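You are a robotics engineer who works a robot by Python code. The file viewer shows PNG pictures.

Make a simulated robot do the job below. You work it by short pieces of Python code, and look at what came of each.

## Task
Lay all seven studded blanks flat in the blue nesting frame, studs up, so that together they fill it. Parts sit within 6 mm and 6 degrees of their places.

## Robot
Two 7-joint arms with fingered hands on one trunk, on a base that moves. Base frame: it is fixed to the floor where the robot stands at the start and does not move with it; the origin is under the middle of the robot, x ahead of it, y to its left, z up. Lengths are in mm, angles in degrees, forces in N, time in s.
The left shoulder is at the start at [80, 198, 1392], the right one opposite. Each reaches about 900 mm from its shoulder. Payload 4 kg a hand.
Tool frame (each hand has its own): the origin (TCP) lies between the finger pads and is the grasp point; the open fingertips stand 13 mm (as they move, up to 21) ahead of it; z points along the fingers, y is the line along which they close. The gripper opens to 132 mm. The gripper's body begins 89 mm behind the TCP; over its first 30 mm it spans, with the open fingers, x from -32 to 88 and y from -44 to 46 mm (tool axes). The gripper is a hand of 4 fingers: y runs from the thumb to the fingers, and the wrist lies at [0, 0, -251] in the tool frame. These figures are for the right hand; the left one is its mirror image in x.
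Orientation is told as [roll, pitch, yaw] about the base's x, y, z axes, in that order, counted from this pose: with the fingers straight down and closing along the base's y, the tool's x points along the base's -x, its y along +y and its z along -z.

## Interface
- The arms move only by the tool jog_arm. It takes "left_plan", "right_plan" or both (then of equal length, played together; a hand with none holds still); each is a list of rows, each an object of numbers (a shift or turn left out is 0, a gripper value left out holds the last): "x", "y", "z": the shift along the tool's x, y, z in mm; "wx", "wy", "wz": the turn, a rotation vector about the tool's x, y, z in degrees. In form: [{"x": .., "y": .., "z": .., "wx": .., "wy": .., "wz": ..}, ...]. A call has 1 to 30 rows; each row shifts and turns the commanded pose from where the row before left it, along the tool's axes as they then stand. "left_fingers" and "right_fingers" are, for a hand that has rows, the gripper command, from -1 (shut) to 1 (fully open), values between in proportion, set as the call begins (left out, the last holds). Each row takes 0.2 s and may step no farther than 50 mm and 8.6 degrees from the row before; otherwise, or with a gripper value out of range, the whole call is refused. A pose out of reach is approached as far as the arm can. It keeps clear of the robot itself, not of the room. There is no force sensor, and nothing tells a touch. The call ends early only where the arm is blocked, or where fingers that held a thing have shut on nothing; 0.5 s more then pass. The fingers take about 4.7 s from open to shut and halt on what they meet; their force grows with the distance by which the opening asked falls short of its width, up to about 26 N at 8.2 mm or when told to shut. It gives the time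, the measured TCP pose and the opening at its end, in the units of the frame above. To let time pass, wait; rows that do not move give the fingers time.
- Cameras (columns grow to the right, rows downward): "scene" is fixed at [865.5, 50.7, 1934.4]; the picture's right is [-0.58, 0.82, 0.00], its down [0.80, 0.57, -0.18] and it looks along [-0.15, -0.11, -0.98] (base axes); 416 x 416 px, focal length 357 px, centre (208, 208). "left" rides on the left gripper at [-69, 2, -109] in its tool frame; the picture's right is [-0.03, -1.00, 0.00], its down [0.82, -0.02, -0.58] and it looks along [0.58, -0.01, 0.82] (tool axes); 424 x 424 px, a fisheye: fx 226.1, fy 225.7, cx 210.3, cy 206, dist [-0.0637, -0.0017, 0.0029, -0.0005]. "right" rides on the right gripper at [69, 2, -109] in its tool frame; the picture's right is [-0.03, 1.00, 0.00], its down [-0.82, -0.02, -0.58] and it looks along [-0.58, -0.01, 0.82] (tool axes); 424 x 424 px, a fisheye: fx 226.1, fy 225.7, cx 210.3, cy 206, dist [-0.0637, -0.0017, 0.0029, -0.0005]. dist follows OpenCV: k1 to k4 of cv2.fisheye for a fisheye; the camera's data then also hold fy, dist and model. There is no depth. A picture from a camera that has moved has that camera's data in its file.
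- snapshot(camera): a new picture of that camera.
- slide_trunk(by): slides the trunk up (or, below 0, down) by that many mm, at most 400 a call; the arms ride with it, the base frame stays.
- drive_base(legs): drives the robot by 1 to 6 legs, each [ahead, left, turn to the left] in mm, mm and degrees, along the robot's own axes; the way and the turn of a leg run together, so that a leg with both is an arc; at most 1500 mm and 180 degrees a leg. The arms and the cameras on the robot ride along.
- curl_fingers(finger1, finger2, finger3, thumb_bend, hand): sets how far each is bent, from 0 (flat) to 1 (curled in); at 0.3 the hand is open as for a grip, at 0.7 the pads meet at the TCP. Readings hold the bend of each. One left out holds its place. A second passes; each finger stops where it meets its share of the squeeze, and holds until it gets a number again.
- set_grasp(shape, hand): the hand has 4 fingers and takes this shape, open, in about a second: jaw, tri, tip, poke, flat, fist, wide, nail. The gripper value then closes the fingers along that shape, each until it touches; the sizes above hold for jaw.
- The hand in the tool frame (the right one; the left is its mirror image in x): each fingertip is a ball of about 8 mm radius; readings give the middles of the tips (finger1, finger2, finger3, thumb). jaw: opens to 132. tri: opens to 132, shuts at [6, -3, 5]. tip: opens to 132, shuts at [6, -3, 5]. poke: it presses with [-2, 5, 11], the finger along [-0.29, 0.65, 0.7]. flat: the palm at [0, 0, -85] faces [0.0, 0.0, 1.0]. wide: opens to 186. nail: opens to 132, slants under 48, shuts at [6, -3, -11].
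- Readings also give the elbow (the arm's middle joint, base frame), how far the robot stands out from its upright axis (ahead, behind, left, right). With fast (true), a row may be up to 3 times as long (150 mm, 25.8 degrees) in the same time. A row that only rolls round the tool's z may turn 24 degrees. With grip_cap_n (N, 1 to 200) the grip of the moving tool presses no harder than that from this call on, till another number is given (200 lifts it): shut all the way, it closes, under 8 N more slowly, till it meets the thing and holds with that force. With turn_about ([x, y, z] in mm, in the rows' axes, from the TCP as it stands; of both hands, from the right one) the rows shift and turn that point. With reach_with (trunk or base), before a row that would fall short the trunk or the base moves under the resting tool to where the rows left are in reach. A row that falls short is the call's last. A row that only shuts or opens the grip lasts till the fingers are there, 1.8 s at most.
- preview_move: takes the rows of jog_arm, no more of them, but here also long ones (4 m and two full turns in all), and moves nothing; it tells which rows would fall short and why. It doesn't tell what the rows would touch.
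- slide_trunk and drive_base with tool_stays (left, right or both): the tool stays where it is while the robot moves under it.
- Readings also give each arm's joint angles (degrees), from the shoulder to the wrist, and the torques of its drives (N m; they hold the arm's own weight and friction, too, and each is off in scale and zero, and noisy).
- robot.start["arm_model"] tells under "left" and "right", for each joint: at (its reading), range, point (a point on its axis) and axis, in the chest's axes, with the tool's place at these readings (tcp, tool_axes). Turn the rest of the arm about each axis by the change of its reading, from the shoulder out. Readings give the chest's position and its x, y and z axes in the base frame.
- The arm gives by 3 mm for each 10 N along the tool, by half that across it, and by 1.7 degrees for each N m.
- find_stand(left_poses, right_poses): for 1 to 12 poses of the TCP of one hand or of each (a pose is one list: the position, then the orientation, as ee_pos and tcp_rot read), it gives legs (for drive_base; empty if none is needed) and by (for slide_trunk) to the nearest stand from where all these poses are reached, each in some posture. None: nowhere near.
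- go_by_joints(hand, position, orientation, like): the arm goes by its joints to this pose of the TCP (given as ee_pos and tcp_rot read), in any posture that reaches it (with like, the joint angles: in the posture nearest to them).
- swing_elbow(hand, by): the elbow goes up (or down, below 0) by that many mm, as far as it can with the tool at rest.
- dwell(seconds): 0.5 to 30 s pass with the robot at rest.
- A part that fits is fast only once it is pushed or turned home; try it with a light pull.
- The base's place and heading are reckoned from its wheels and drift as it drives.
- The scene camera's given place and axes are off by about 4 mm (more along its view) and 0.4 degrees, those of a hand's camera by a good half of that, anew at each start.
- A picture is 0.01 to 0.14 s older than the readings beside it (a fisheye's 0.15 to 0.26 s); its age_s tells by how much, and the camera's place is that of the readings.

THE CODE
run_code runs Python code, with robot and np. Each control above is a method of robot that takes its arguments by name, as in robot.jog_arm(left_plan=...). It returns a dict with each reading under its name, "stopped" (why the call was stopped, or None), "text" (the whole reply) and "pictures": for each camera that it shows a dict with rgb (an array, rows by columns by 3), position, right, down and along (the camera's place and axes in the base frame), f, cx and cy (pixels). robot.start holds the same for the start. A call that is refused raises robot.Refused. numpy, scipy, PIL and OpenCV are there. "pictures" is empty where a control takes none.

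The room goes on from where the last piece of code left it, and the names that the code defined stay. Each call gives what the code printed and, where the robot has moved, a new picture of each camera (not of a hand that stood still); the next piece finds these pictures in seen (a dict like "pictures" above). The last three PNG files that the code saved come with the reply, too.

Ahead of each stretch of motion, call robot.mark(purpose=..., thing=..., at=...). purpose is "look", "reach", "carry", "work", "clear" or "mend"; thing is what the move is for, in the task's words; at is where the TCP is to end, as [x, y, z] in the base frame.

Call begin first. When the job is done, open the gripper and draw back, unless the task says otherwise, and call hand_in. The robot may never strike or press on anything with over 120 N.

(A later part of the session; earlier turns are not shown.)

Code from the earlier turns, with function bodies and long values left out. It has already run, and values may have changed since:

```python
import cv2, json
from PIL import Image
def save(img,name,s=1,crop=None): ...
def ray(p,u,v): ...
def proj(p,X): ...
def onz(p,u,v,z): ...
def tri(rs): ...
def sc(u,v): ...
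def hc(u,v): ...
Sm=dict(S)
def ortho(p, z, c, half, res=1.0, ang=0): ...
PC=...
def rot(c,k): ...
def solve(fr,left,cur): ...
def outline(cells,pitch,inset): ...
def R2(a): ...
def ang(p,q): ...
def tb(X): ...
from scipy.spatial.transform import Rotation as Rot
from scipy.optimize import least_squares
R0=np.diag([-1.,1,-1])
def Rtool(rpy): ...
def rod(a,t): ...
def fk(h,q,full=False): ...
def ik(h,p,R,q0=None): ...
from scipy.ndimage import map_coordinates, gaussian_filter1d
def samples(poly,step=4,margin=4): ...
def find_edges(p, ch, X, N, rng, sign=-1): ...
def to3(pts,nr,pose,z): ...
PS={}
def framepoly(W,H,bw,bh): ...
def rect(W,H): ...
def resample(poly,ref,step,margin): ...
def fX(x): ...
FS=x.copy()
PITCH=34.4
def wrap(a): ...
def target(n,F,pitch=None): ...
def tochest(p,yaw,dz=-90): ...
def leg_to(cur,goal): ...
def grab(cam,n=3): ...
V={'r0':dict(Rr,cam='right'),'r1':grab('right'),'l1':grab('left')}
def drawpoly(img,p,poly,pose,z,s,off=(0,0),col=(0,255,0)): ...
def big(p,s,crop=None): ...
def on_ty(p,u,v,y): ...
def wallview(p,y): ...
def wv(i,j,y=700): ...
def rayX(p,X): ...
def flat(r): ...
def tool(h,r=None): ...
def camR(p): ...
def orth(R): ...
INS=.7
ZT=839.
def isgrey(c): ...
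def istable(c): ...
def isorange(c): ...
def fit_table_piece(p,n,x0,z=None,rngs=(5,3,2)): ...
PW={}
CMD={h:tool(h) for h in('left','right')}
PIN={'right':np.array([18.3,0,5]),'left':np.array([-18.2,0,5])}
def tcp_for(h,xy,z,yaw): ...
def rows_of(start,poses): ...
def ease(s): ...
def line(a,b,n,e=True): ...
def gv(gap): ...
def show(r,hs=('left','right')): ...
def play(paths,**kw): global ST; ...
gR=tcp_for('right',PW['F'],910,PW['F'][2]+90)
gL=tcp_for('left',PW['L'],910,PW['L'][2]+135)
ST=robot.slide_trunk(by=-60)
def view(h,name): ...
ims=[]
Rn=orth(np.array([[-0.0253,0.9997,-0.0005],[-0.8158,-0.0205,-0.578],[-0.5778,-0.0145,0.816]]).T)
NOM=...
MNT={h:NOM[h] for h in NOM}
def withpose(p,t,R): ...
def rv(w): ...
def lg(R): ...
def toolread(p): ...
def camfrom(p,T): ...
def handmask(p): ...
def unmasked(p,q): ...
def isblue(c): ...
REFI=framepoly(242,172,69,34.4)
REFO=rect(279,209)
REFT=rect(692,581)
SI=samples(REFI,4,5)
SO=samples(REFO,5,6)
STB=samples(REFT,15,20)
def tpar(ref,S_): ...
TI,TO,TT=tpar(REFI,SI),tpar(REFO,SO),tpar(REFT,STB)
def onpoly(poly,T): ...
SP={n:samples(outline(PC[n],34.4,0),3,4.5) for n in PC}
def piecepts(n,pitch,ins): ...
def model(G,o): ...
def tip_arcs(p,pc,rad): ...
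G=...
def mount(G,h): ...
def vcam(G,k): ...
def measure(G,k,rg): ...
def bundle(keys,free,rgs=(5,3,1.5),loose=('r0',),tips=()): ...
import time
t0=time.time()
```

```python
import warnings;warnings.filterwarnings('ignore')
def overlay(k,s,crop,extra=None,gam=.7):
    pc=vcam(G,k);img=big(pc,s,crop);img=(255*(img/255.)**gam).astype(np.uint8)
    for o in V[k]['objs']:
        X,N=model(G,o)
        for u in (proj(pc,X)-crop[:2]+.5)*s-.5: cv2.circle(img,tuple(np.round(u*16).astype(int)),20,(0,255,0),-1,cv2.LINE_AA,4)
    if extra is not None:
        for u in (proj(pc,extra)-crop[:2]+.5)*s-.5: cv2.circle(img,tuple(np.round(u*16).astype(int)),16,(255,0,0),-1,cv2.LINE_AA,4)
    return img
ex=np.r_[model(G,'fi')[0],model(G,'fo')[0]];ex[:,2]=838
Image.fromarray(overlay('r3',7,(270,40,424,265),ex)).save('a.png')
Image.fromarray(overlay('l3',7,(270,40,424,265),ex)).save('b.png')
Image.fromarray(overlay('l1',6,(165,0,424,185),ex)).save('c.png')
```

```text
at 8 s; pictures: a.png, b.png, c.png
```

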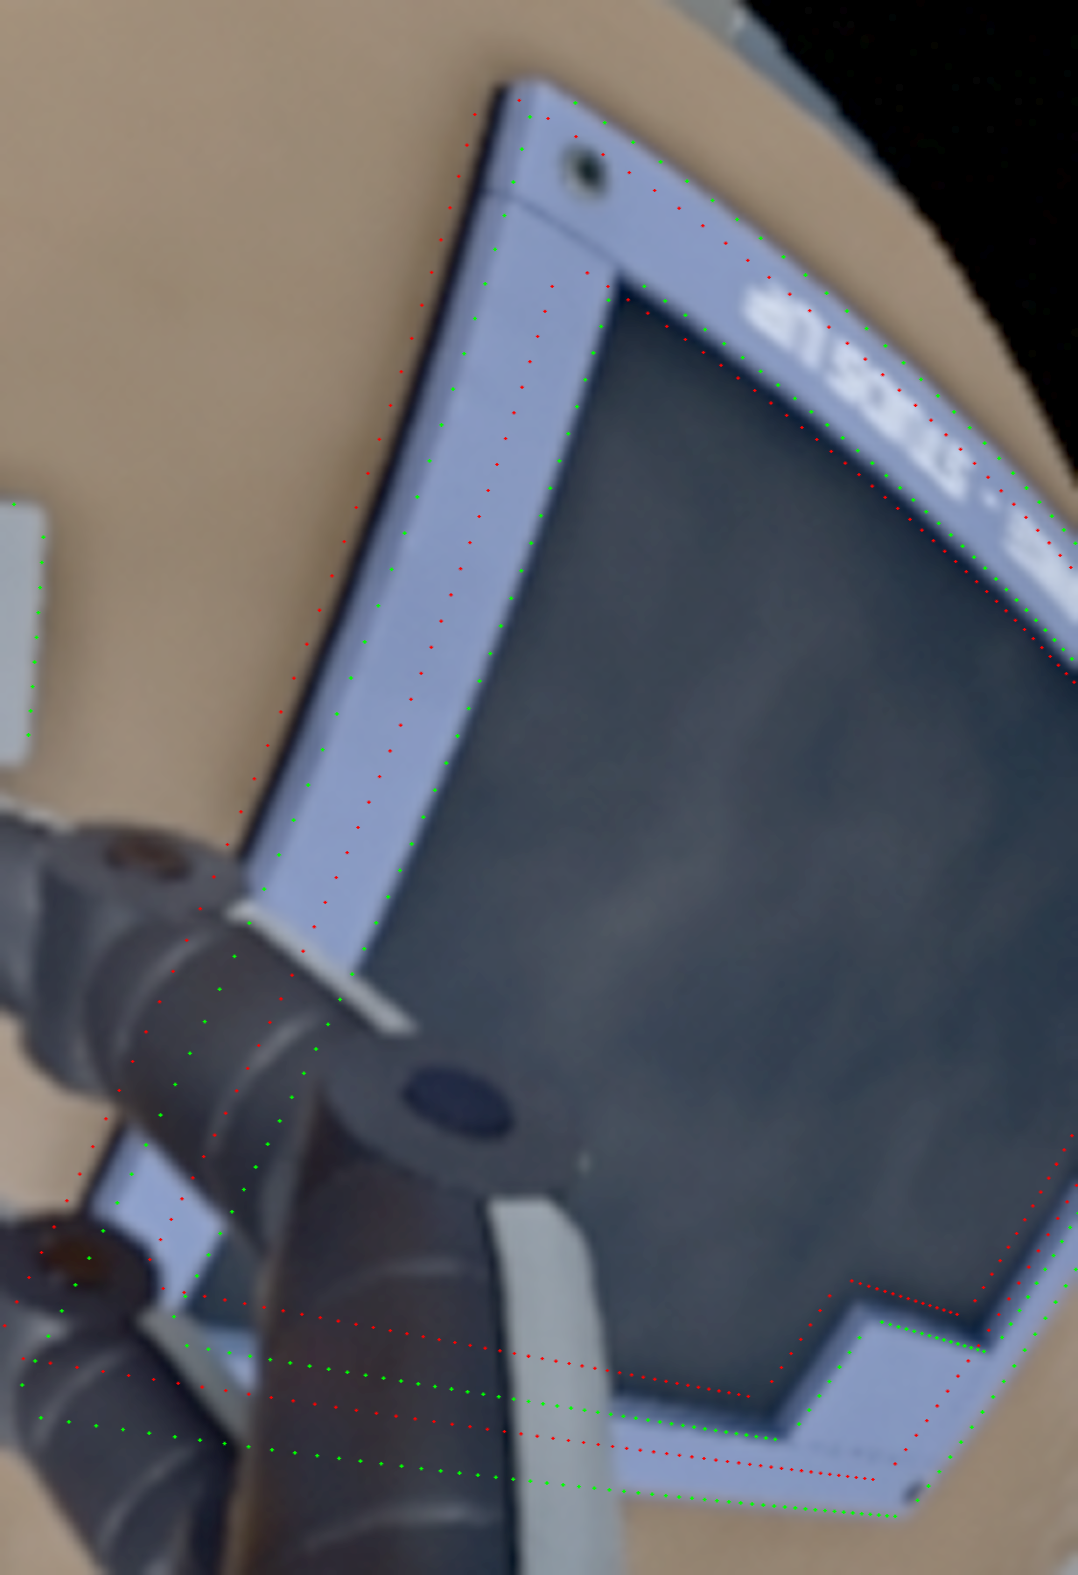

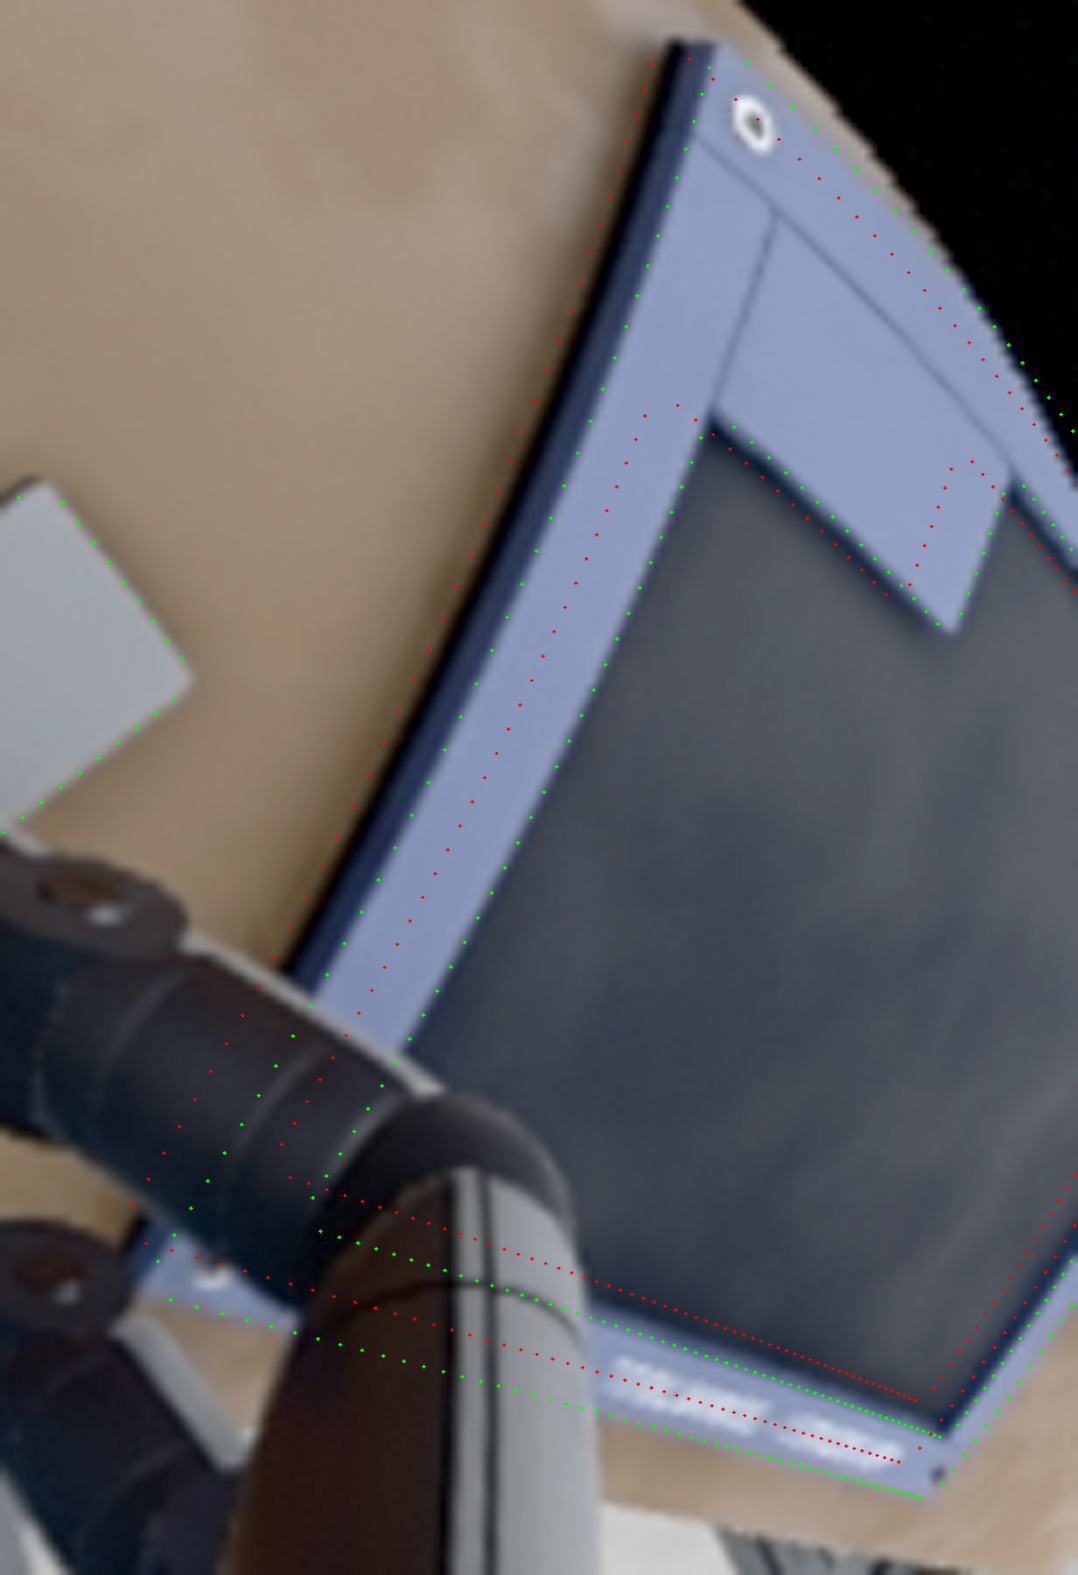

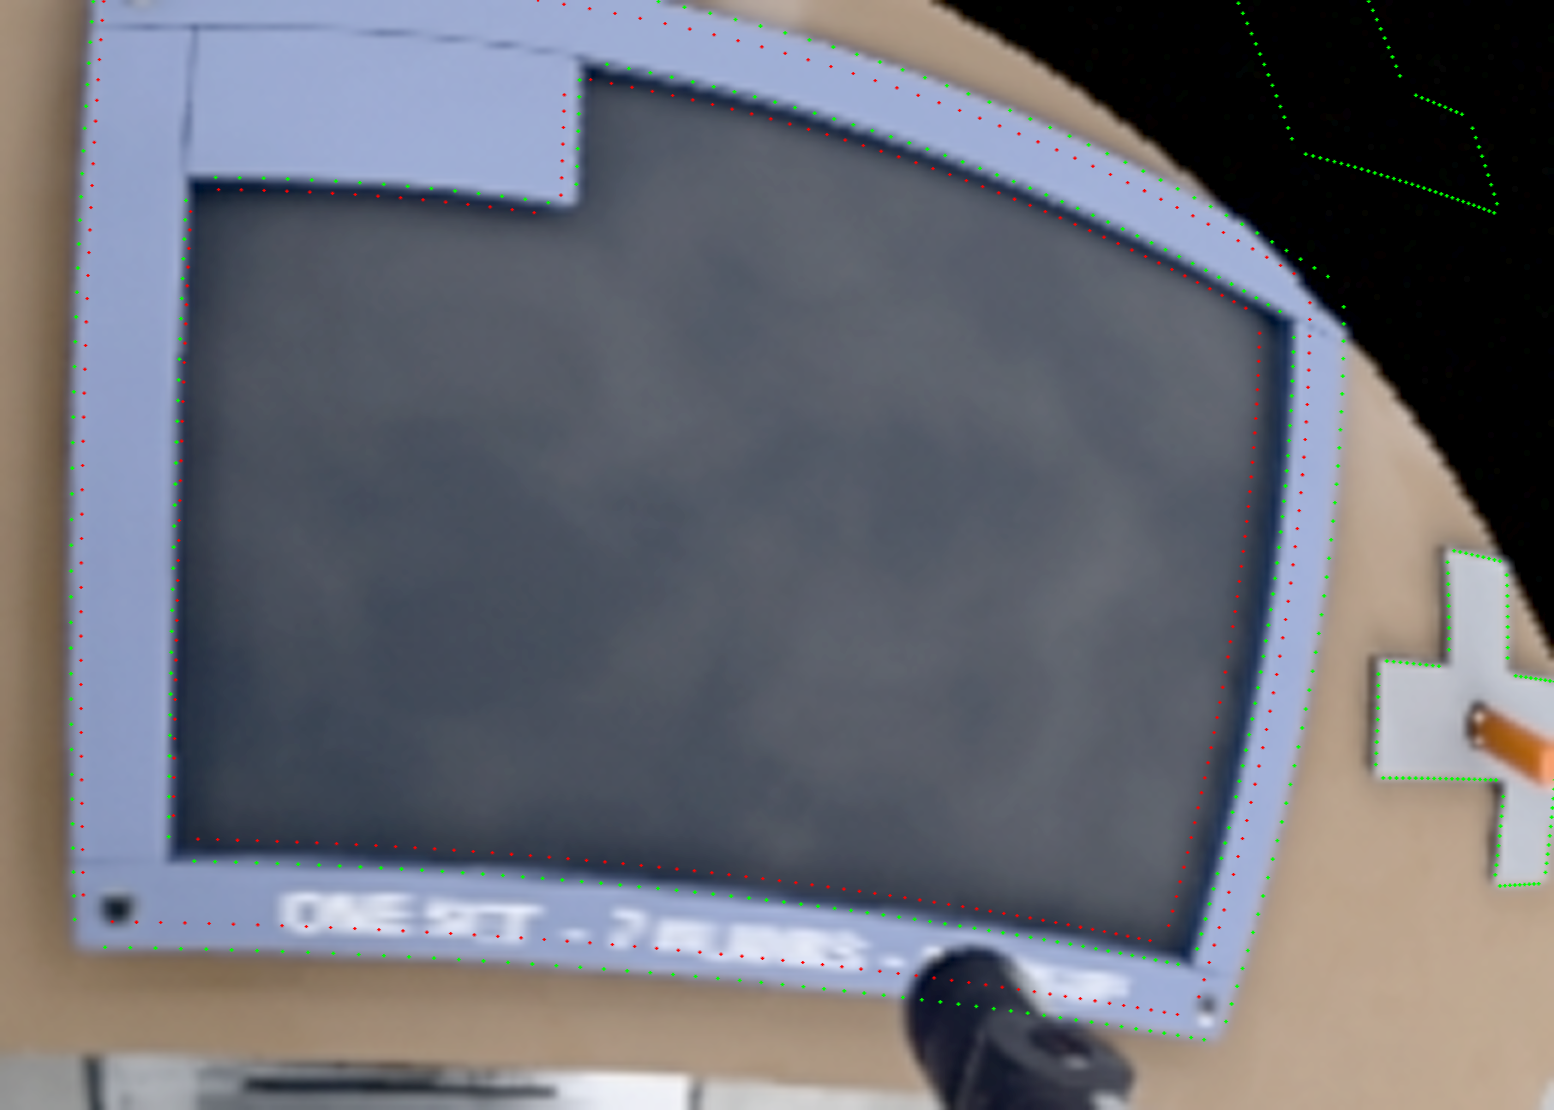

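```python
def wallpx(pc,X,N,nn,hh):
    return np.sum((proj(pc,X-[0,0,hh])-proj(pc,X))*nn,1)
def measure(G,k,rg):
    p=V[k];pc=vcam(G,k);ch=np.asarray(p['rgb'],float)[...,2];out=[]
    for o in p['objs']:
        X,N=model(G,o)
        if p['cam']!='scene' and np.linalg.norm(X.mean(0)-pc['position'])>520:continue
        q,nn,g,ci,co=find_edges(pc,ch,X,N,rg if p['cam']!='scene' else min(rg,2))
        ok=(g>8)&unmasked(p,q)&(isblue(ci)&(wallpx(pc,X,N,nn,7)<.25) if o[0]=='f' else isgrey(ci)&~isorange(co))
        if ok.sum()>8:out.append((o,ok,q[ok],nn[ok]))
    return out
bundle(['s0','r0','r1','r2','r3','l1','l2','l3'],['frame','fd','zf','zt','pi','bias','rad','mright','mleft','dleft']+list(PC),rgs=(2,1.5),tips=('r3','l3'))
def zprof(k,o,sel,zs):
    pc=vcam(G,k);X=model(G,o)[0][sel].copy();out=[]
    for z in zs:
        X[:,2]=z;uv=proj(pc,X);out.append([map_coordinates(np.asarray(pc['rgb'],float)[...,c],[uv[:,1],uv[:,0]],order=1).mean() for c in range(3)])
    return np.array(out)
import matplotlib;matplotlib.use('Agg');import matplotlib.pyplot as plt
zs=np.arange(830,860,.25);fig,ax=plt.subplots(3,2,figsize=(14,11));ax=ax.ravel()
def sel_(k,o,eid):
    pc=vcam(G,k);X,N=model(G,o);ids={'fi':TI[0],'fo':TO[0]}.get(o);ids=SP[o][2] if ids is None else ids
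    uv=proj(pc,X);return (ids==eid)&unmasked(V[k],uv)&(uv[:,0]<420)
for a,(k,o,e) in zip(ax,[('r3','fo',1),('l3','fo',3),('r3','fi',4),('r3','P',0),('r2','fi',2),('r2','P',0)]):
    pr=zprof(k,o,sel_(k,o,e),zs)
    for c,cc in enumerate('rgb'):a.plot(zs,pr[:,c],cc)
    a.set_title(str((k,o,e)));a.set_xticks(np.arange(830,860,2));a.grid()
plt.tight_layout();plt.savefig('a.png');plt.close()
th=np.linspace(0,6.28,30);ims=[]
for k,n,crop in(('r3','F',(195,115,235,160)),('l3','L',(195,115,235,160)),('r3','P',(205,258,245,303))):
    ex=np.concatenate([np.c_[G[n][0]+7*np.cos(th),G[n][1]+7*np.sin(th),np.full(30,G['zt'][0]+hh)] for hh in(0,34)])
    ims.append(overlay(k,14,crop,ex))
Image.fromarray(np.hstack(ims)).save('b.png')
```

```text
frame [ 640.19   37.63 -112.59] +- [0.72 0.6  0.13]
fd [239.34 170.23  68.32  33.7  275.6  207.28] +- [0.65 0.49 0.42 0.45 0.72 0.54]
zf [851.46] +- [1.14]
zt [843.68] +- [1.13]
pi [33.99  0.63] +- [0.09 0.07]
bias [ 0.   -0.02] +- [0.05 0.03]
rad [7.74] +- [0.18]
mright [ 1.05 -0.23 -0.08 -0.02 -0.12 -0.06] +- [0.58 0.32 1.   0.06 0.07 0.13]
mleft [-0.3  -0.54 -1.23  0.06 -0.06 -0.05] +- [0.63 0.44 1.02 0.13 0.14 0.15]
dleft [ 0.23 -1.01  0.51 -0.04 -0.01 -0.  ] +- [1.04 0.93 1.09 0.13 0.13 0.13]
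P [ 734.49 -187.17  -92.28] +- [0.86 0.58 0.19]
F [ 558.68 -171.5   -98.15] +- [0.62 0.43 0.14]
L [ 695.28  273.44 -141.59] +- [1.06 1.07 0.15]
T5 [ 901.54  179.15 -137.76] +- [1.27 1.17 0.33]
T4 [1075.41  104.47  -23.3 ] +- [1.59 1.37 0.38]
U [908.55 -45.27  30.84] +- [1.15 0.94 0.41]
N [ 921.96 -239.71 -125.76] +- [1.25 1.01 0.32]
vs0 [-1.84  1.9  -5.71 -0.08  0.16 -0.11] +- [3.64 3.58 2.52 0.18 0.19 0.13]
vr0 [-0.11  0.11  0.41  0.01 -0.03  0.17] +- [0.6  0.63 0.49 0.06 0.06 0.07]
vr1 [ 0.26  0.84 -0.16  0.03  0.01 -0.01] +- [0.32 0.33 0.34 0.05 0.05 0.04]
vr2 [ 0.05 -0.24  0.35 -0.01 -0.04  0.  ] +- [0.31 0.31 0.31 0.05 0.05 0.04]
vr3 [-0.33 -0.5  -0.44 -0.04  0.03  0.01] +- [0.32 0.33 0.35 0.05 0.05 0.04]
vl1 [ 0.73 -1.2   0.62 -0.05 -0.02 -0.01] +- [1.01 0.87 1.09 0.13 0.14 0.14]
vl2 [ 0.03 -1.08  0.54 -0.04 -0.01  0.01] +- [0.99 0.85 1.1  0.13 0.14 0.14]
vl3 [-0.06 -0.88  0.44 -0.03 -0.01 -0.01] +- [1.16 1.08 1.11 0.13 0.14 0.14]
{('s0', 'fi'): (95, 0.07), ('s0', 'fo'): (161, 0.07), ('s0', 'P'): (93, 0.06), ('s0', 'F'): (106, 0.05), ('s0', 'L'): (91, 0.13), ('s0', 'T5'): (112, 0.1), ('s0', 'T4'): (93, 0.07), ('s0', 'U'): (112, 0.11), ('s0', 'N'): (105, 0.06), ('r0', 'fi'): (37, 0.03), ('r0', 'fo'): (28, 0.05), ('r0', 'P'): (92, 0.06), ('r0', 'F'): (108, 0.14), ('r1', 'fi'): (100, 0.04), ('r1', 'fo'): (108, 0.07), ('r1', 'P'): (92, 0.05), ('r1', 'F'): (112, 0.07), ('r2', 'fi'): (99, 0.05), ('r2', 'fo'): (97, 0.05), ('r2', 'P'): (85, 0.08), ('r2', 'F'): (112, 0.06), ('r3', 'fi'): (25, 0.04), ('r3', 'fo'): (54, 0.06), ('r3', 'P'): (91, 0.08), ('r3', 'F'): (99, 0.07), ('l1', 'fo'): (119, 0.07), ('l1', 'F'): (62, 0.06), ('l1', 'L'): (91, 0.06), ('l2', 'fo'): (91, 0.07), ('l2', 'F'): (10, 0.14), ('l2', 'L'): (83, 0.04), ('l3', 'fi'): (29, 0.05), ('l3', 'fo'): (20, 0.06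), ('l3', 'L'): (81, 0.05), ('r3', 'tip0'): (16, 0.38), ('r3', 'tip1'): (16, 0.25), ('r3', 'tip2'): (16, 0.24), ('r3', 'tip3'): (16, 0.13), ('l3', 'tip0'): (16, 0.38), ('l3', 'tip1'): (16, 0.3), ('l3', 'tip2'): (16, 0.44), ('l3', 'tip3'): (16, 0.62)}
Traceback (most recent call last):
  File "code19", line 19, in <module>
    import matplotlib;matplotlib.use('Agg');import matplotlib.pyplot as plt
    ^^^^^^^^^^^^^^^^^
ModuleNotFoundError: No module named 'matplotlib'
at 8 s; pictures: none, as the robot has not moved
```

```python
zs=np.arange(835,856,1.)
def sel_(k,o,eid):
    pc=vcam(G,k);X,N=model(G,o);ids={'fi':TI[0],'fo':TO[0]}.get(o);ids=SP[o][2] if ids is None else ids
    uv=proj(pc,X);return (ids==eid)&unmasked(V[k],uv)&(uv[:,0]<420)
print(zs.astype(int))
for (k,o,e) in [('r3','fo',1),('l3','fo',3),('r3','fi',4),('r3','P',0),('r2','fi',2),('r2','P',0)]:
    pr=zprof(k,o,sel_(k,o,e),zs);print(k,o,e);print(pr[:,0].round().astype(int));print(pr[:,2].round().astype(int))
th=np.linspace(0,6.28,30);ims=[]
for k,n,crop in(('r3','F',(195,115,235,160)),('l3','L',(195,115,235,160)),('r3','P',(205,258,245,303))):
    ex=np.concatenate([np.c_[G[n][0]+7*np.cos(th),G[n][1]+7*np.sin(th),np.full(30,G['zt'][0]+hh)] for hh in(0,34)])
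    ims.append(overlay(k,14,crop,ex))
Image.fromarray(np.hstack(ims)).save('b.png')
```

```text
[835 836 837 838 839 840 841 842 843 844 845 846 847 848 849 850 851 852 853 854 855]
r3 fo 1
[ 95  92  89  82  69  52  33  18  16  26  42  57  68  74  76  81  88  97 103 105 105]
[ 58  57  56  53  46  36  26  22  29  49  74  96 113 123 129 136 147 158 166 170 170]
l3 fo 3
[ 66  63  59  54  44  30  16   6   2   3   9  16  21  22  23  29  44  69  92 104 107]
[ 35  32  30  28  22  13   5   3   6  14  26  39  48  52  56  65  85 113 141 157 163]
r3 fi 4
[23 22 20 19 18 17 17 17 19 22 25 29 34 39 46 54 64 75 84 92 98]
[ 42  42  41  40  40  41  43  46  50  56  63  70  78  87  97 107 120 133 145 154 162]
r3 P 0
[130 129 125 116 103  88  78  80  93 112 127 136 138 138 137 137 135 132 130 129 130]
[ 94  95  94  92  86  79  77  86 105 128 146 157 160 160 159 158 156 152 148 145 144]
r2 fi 2
[ 42  39  37  35  33  31  29  28  28  28  31  34  39  44  50  58  66  80  93 104 113]
[ 69  65  63  60  57  56  54  55  56  59  65  72  81  90 100 111 123 140 156 170 181]
r2 P 0
[131 128 122 115 106  98  95  98 106 116 125 132 135 136 136 135 134 133 131 130 129]
[ 99  98  97  94  91  90  94 102 116 130 142 150 155 156 156 155 154 151 149 146 143]
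at 8 s; pictures: b.png
```

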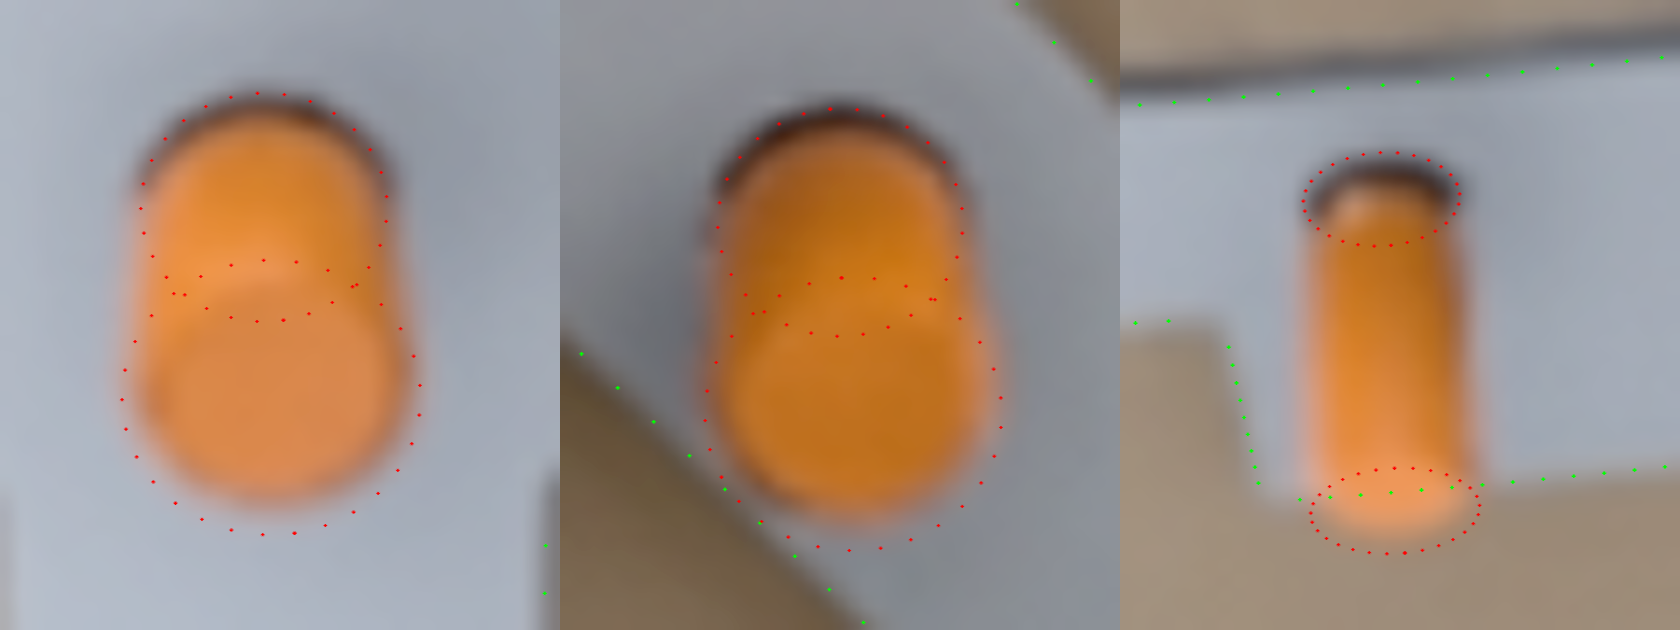

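```python
MNT={h:mount(G,h) for h in NOM};PITCH=34.0;INS=.63;ZT=float(G['zt'][0]);ZG=ZT+27
PIN={'right':np.array([18.,0,5]),'left':np.array([-18.,0,5])}
COM={n:np.mean(PC[n],0)*34 for n in PC}
def yawof(R): return float(np.degrees(np.arctan2(-R[1,0],-R[0,0])))
def look_piece(h,n,name):
    p=view(h,name);T=toolread(p);pc=camfrom(p,T);p['objs']=['fi','fo']+[m for m in PC if m not in DONE]
    x=np.array(G[n]);u,nr=piecepts(n,PITCH,INS);ch=p['rgb'][...,2].astype(float)
    for rg in(6,3,1.5):
        X,N=to3(u,nr,x,ZT);q,nn,g,ci,co=find_edges(pc,ch,X,N,rg);ok=(g>7)&isgrey(ci)&~isorange(co)&unmasked(p,q)
        r=least_squares(lambda x:np.sum((proj(pc,to3(u,nr,x,ZT)[0])-q)*nn,1)[ok],x,loss='cauchy',f_scale=.5);x=r.x
    pin=T[0]+T[1]@PIN[h];d=x[:2]-pin[:2]
    print(n,x,'n',ok.sum(),'res',np.median(abs(r.fun)).round(2),'stud-pinch base',d,'tool',(T[1].T@np.r_[d,0])[:2],'tool-cmd',T[0]-CMD[h][0],lg(T[1]@CMD[h][1].T))
    return x,d,T
DONE={}
x,d,T=look_piece('right','F','r3b')
g=tcp_for('right',(x[:2]+G['F'][:2])/2-.5*(T[0]-CMD['right'][0])[:2],ZG,x[2]+90)
robot.mark(purpose='reach',thing='F-shaped studded blank',at=g[0].tolist())
play({'right':line(CMD['right'],g,5)},right_fingers=gv(24))
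x,d,T=look_piece('right','F','r4')
Image.fromarray(big(V['r4'],6,(125,60,305,240))).save('a.png')
```

```text
F [ 559.16 -170.98  -98.12] n 102 res 0.1 stud-pinch base [-1.93  3.17] tool [2.36 2.86] tool-cmd [ 0.42 -0.13  0.5 ] [-0.11  0.11  0.03]
t 9.8 stopped None chest z 1334.9
right [574.6, -174.6, 870.5] [-0.1, 0.1, -8.2] cmd [ 576.53 -173.72  870.68] gap 23.8 bend [0.63, 0.63, 0.63, 0.63] 
  tips [[18.1, 20.2, 5.6], [-17.7, 20.2, 4.4], [-17.5, -20.0, 5.7], [18.0, -19.8, 5.2]] 
  q [2.8, -16.9, 53.2, 72.4, 126.3, 139.5, 19.9] tau [-0.79, 10.06, 10.19, 6.9, 0.07, -0.07, -0.06]
F [ 559.1  -171.08  -98.14] n 78 res 0.34 stud-pinch base [1.07 0.39] tool [-1.    0.54] tool-cmd [-0.67 -0.31 -0.42] [-0.07  0.16 -0.08]
at 10 s; pictures: scene, right, a.png
```

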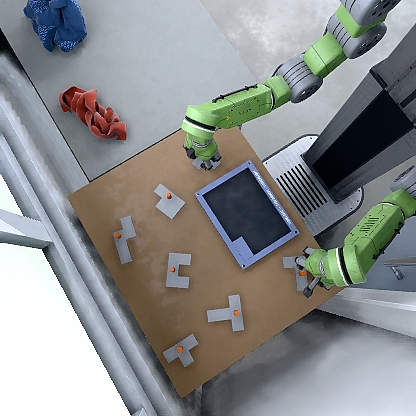

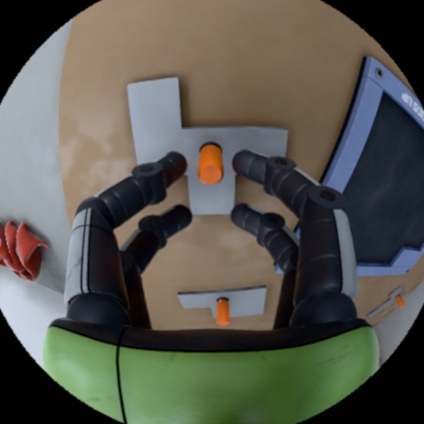

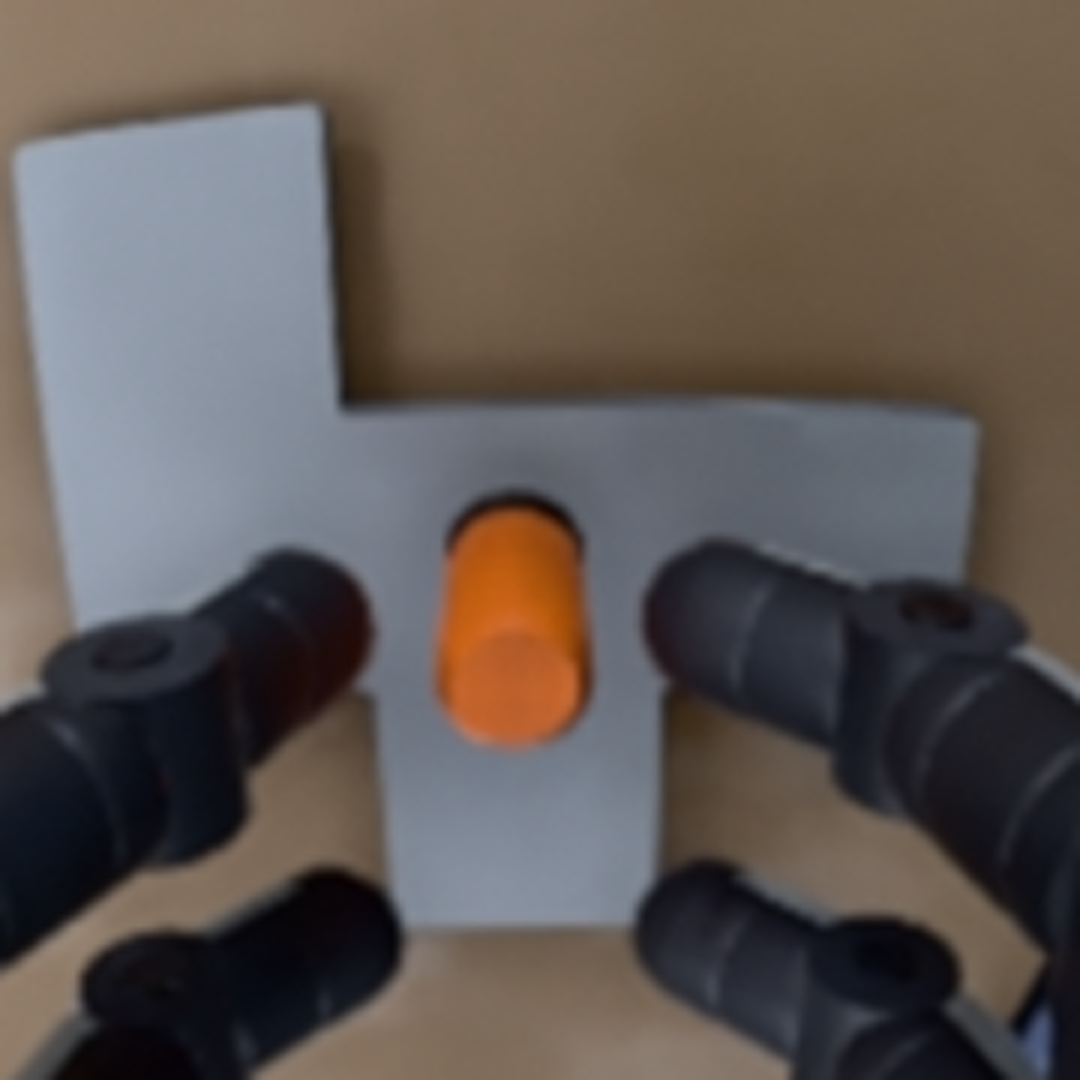

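```python
bundle(['s0','r1','r2','r3','r4','l1','l2','l3'],['frame','fd','zf','zt','pi','bias','rad','mright','mleft','dleft']+list(PC),rgs=(3,1.5),tips=('r3','r4','l3'))
def tool_of_view(k):
    p=V[k];d=G['v'+k];return p['tr'][0]+d[:3],rv(d[3:])@p['tr'][1]
T=tool_of_view('r4');print(T[1].T@(np.r_[G['F'][:2],G['zt'][0]+22]-T[0]))
```

```text
frame [ 640.27   38.12 -112.58] +- [0.67 0.55 0.12]
fd [239.66 170.59  68.39  33.77 275.87 207.48] +- [0.62 0.47 0.41 0.45 0.68 0.5 ]
zf [850.99] +- [1.02]
zt [843.22] +- [1.02]
pi [34.05  0.66] +- [0.09 0.07]
bias [ 0.04 -0.02] +- [0.06 0.03]
rad [7.68] +- [0.15]
mright [ 1.24 -0.04 -0.27  0.01 -0.07 -0.07] +- [0.51 0.26 0.91 0.06 0.06 0.12]
mleft [-0.34 -0.51 -1.29  0.05 -0.05 -0.05] +- [0.63 0.43 0.99 0.13 0.14 0.15]
dleft [ 0.36 -0.43  0.32 -0.03 -0.01  0.  ] +- [1.01 0.88 1.05 0.13 0.13 0.13]
P [ 734.73 -186.97  -92.27] +- [0.77 0.51 0.19]
F [ 558.73 -171.33  -98.1 ] +- [0.55 0.35 0.14]
L [ 695.41  274.26 -141.58] +- [1.02 1.01 0.15]
T5 [ 901.94  179.88 -137.75] +- [1.2  1.12 0.33]
T4 [1076.08  105.14  -23.29] +- [1.5  1.31 0.38]
U [909.01 -44.85  30.85] +- [1.07 0.89 0.41]
N [ 922.48 -239.55 -125.74] +- [1.16 0.95 0.31]
vs0 [-1.68  2.35 -4.71 -0.08  0.15 -0.1 ] +- [3.62 3.57 2.41 0.18 0.19 0.13]
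vr1 [ 0.45  0.9  -0.13  0.04 -0.   -0.02] +- [0.3  0.31 0.35 0.05 0.05 0.04]
vr2 [ 0.19 -0.2   0.3  -0.   -0.05  0.  ] +- [0.28 0.28 0.3  0.05 0.05 0.04]
vr3 [-0.1  -0.48 -0.69 -0.02  0.02  0.01] +- [0.27 0.28 0.29 0.05 0.05 0.04]
vr4 [-0.57 -0.19  0.51 -0.02  0.02  0.  ] +- [0.28 0.28 0.32 0.05 0.05 0.04]
vl1 [ 0.84 -0.67  0.47 -0.05 -0.02 -0.  ] +- [0.97 0.82 1.06 0.13 0.14 0.14]
vl2 [ 0.14 -0.55  0.31 -0.03 -0.01  0.02] +- [0.95 0.8  1.06 0.13 0.14 0.14]
vl3 [ 0.14 -0.12  0.22 -0.03 -0.01 -0.01] +- [1.13 1.02 1.07 0.13 0.14 0.14]
{('s0', 'fi'): (95, 0.06), ('s0', 'fo'): (161, 0.07), ('s0', 'P'): (93, 0.07), ('s0', 'F'): (106, 0.06), ('s0', 'L'): (91, 0.13), ('s0', 'T5'): (112, 0.1), ('s0', 'T4'): (93, 0.07), ('s0', 'U'): (112, 0.1), ('s0', 'N'): (105, 0.06), ('r1', 'fi'): (100, 0.04), ('r1', 'fo'): (108, 0.07), ('r1', 'P'): (92, 0.06), ('r1', 'F'): (112, 0.08), ('r2', 'fi'): (99, 0.05), ('r2', 'fo'): (97, 0.06), ('r2', 'P'): (85, 0.07), ('r2', 'F'): (112, 0.06), ('r3', 'fi'): (25, 0.05), ('r3', 'fo'): (54, 0.07), ('r3', 'P'): (91, 0.07), ('r3', 'F'): (99, 0.07), ('r4', 'fi'): (20, 0.03), ('r4', 'fo'): (36, 0.09), ('r4', 'P'): (72, 0.08), ('r4', 'F'): (78, 0.1), ('l1', 'fo'): (119, 0.08), ('l1', 'F'): (62, 0.06), ('l1', 'L'): (91, 0.06), ('l2', 'fo'): (91, 0.07), ('l2', 'F'): (10, 0.11), ('l2', 'L'): (83, 0.04), ('l3', 'fi'): (29, 0.05), ('l3', 'fo'): (21, 0.06), ('l3', 'L'): (81, 0.06), ('r3', 'tip0'): (16, 0.61), ('r3', 'tip1'): (16, 0.26), ('r3', 'tip2'): (16, 0.3), ('r3', 'tip3'): (16, 0.37), ('r4', 'tip0'): (15, 0.02), ('r4', 'tip1'): (16, 0.2), ('r4', 'tip2'): (16, 1.11), ('r4', 'tip3'): (15, 0.63), ('l3', 'tip0'): (16, 0.44), ('l3', 'tip1'): (16, 0.38), ('l3', 'tip2'): (16, 0.5), ('l3', 'tip3'): (16, 0.5)}
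[16.79  0.51  5.6 ]
at 10 s; pictures: none, as the robot has not moved
```

```python
MNT={h:mount(G,h) for h in NOM};ZT=843.5
def shifted(P,d,dyaw=0): return (P[0]+np.asarray(d,float),rv([0,0,dyaw])@P[1])
g=shifted(CMD['right'],CMD['right'][1]@[-1.1,.4,0])
play({'right':[g]*4},right_fingers=-1,grip_cap_n=20)
view('right','r5')
Image.fromarray(big(V['r5'],6,(125,60,305,240))).save('a.png')
```

```text
t 11.1 stopped None chest z 1334.9
right [576.8, -173.7, 871.7] [-0.1, 0.1, -8.2] cmd [ 577.67 -173.48  870.68] gap 5.4 bend [0.67, 0.71, 0.71, 0.67] 
  tips [[19.0, 12.8, 6.2], [-17.5, 5.7, 4.7], [-17.2, -6.3, 5.2], [18.4, -13.3, 4.4]] 
  q [2.7, -16.7, 53.0, 72.3, 126.4, 139.3, 20.2] tau [-0.36, 9.96, 10.61, 7.34, -0.04, -0.16, -0.03]
at 11 s; pictures: scene, right, a.png
```

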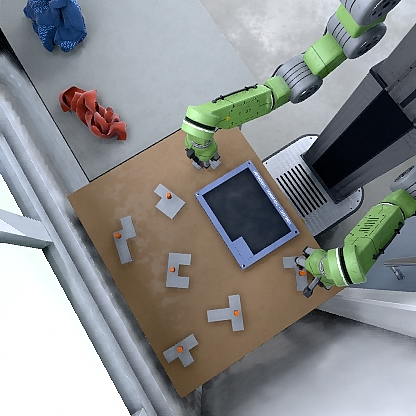

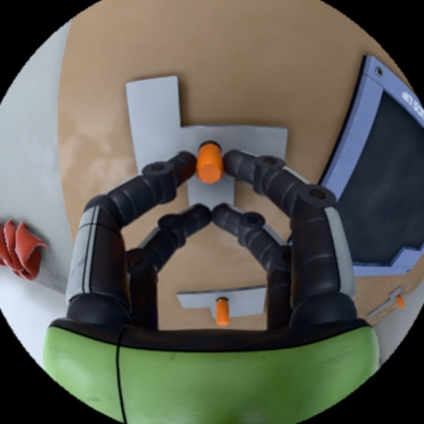

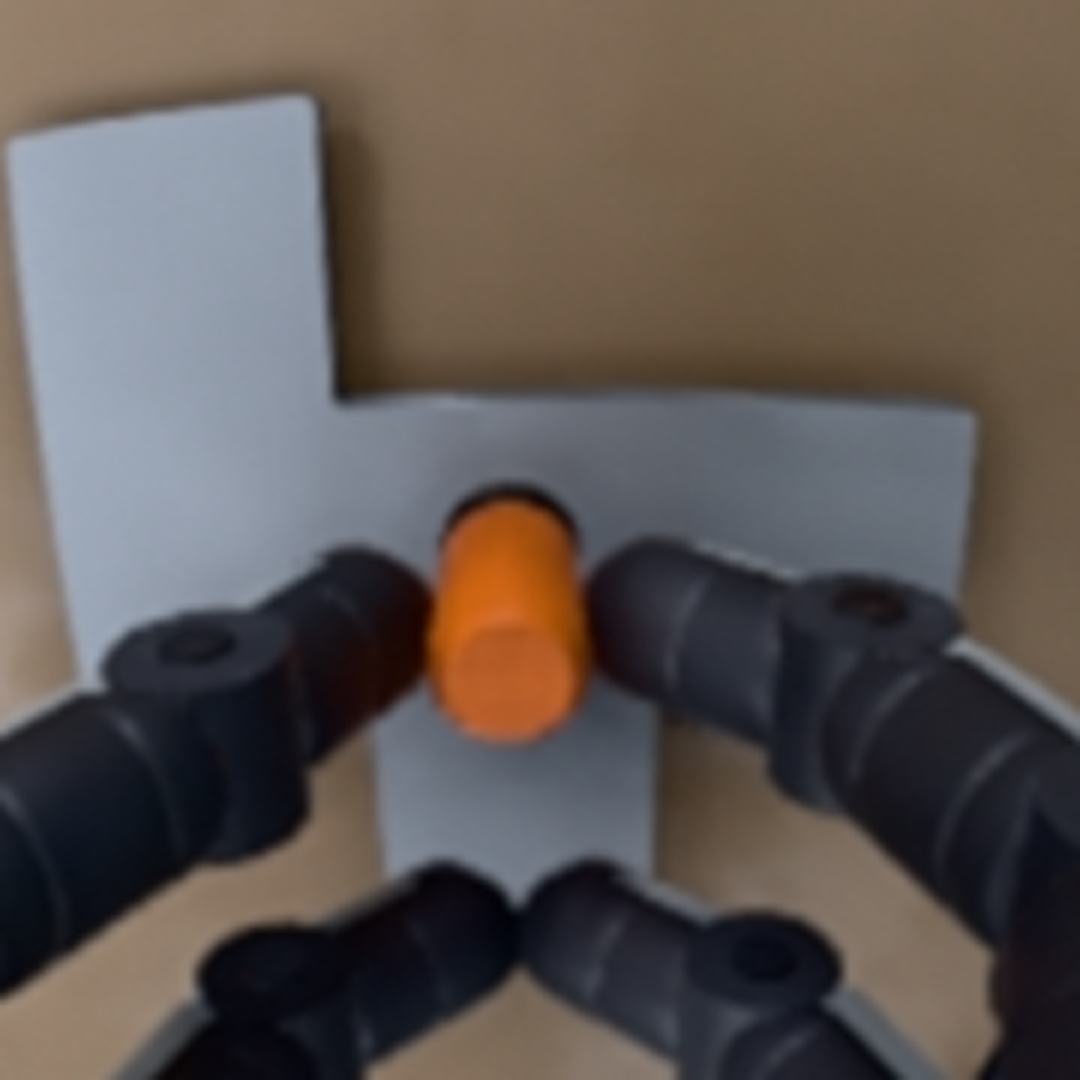

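```python
def held_pts(n,x):
    # x: pose of the plate top at the stud in the upright tool frame (tool axes turned by R0): xyz, tilt x, tilt y, yaw
    u,nr=piecepts(n,PITCH,INS);R=rv([x[3],x[4],0])@rv([0,0,x[5]])
    return np.c_[u,np.zeros(len(u))]@R.T+x[:3],np.c_[nr,np.zeros(len(u))]@R.T
def fit_held(p,n,x0,rgs=(5,3,1.5),verbose=True):
    pc=camfrom(p,(np.zeros(3),R0));ch=p['rgb'][...,2].astype(float);x=np.array(x0,float);x0=x.copy()
    piv=lambda x:x[:3]+rv([x[3],x[4],0])@[0,0,22]
    for rg in rgs:
        X,N=held_pts(n,x);q,nn,g,ci,co=find_edges(pc,ch,X,N,rg);ok=(g>6)&isgrey(ci)&~isorange(co)&unmasked(p,q)
        def f(x):
            e=np.sum((proj(pc,held_pts(n,x)[0])-q)*nn,1)[ok];c=.25*rg/1.5
            return np.r_[np.sign(e)*np.sqrt(np.log1p((e/c)**2))*.7,(piv(x)-piv(x0))/1.5,(x[3:5]-x0[3:5])/5]
        r=least_squares(f,x);x=r.x
    e=np.sum((proj(pc,held_pts(n,x)[0])-q)*nn,1)[ok]
    if verbose:print('held',n,x,'+-',np.sqrt(np.diag(np.linalg.pinv(r.jac.T@r.jac))),'pivot',piv(x),'n',ok.sum(),'res',np.median(abs(e)).round(2))
    return x
H=fit_held(V['r4'],'F',[-18,0,-27,0,0,-90]);H=fit_held(V['r5'],'F',H)
tF=target('F',G['frame'],34)
robot.mark(purpose='carry',thing='F-shaped studded blank',at=tcp_for('right',tF,ZG+5,tF[2]+90)[0].tolist())
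play({'right':line(CMD['right'],shifted(CMD['right'],[0,0,26]),4)})
H=fit_held(view('right','r6'),'F',H)
Image.fromarray(big(V['r6'],6,(115,60,305,240))).save('a.png')
```

```text
held F [-16.82   0.53 -27.46   0.21  -0.54 -89.77] +- [0.08 0.07 0.15 0.3  0.22 0.09] pivot [-17.03   0.45  -5.46] n 78 res 0.1
held F [-17.78   0.04 -27.06   0.14  -0.05 -89.92] +- [0.08 0.07 0.22 0.29 0.54 0.09] pivot [-17.8   -0.01  -5.06] n 72 res 0.11
t 12.4 stopped None chest z 1334.9
right [578.0, -173.5, 896.6] [-0.1, 0.0, -8.2] cmd [ 577.67 -173.48  896.68] gap 6.2 bend [0.68, 0.72, 0.72, 0.67] 
  tips [[18.6, 12.1, 4.7], [-18.3, 5.4, 3.9], [-18.4, -4.7, 3.9], [17.8, -11.9, 5.2]] 
  q [2.7, -18.1, 58.5, 71.1, 122.1, 145.0, 15.8] tau [-0.78, 10.54, 11.55, 7.65, -0.13, 0.05, -0.04]
held F [-17.84   0.58 -26.61  -0.3   -2.28 -89.21] +- [0.08 0.11 0.26 0.36 0.63 0.11] pivot [-18.72   0.7   -4.62] n 71 res 0.18
at 12 s; pictures: scene, right, a.png
```

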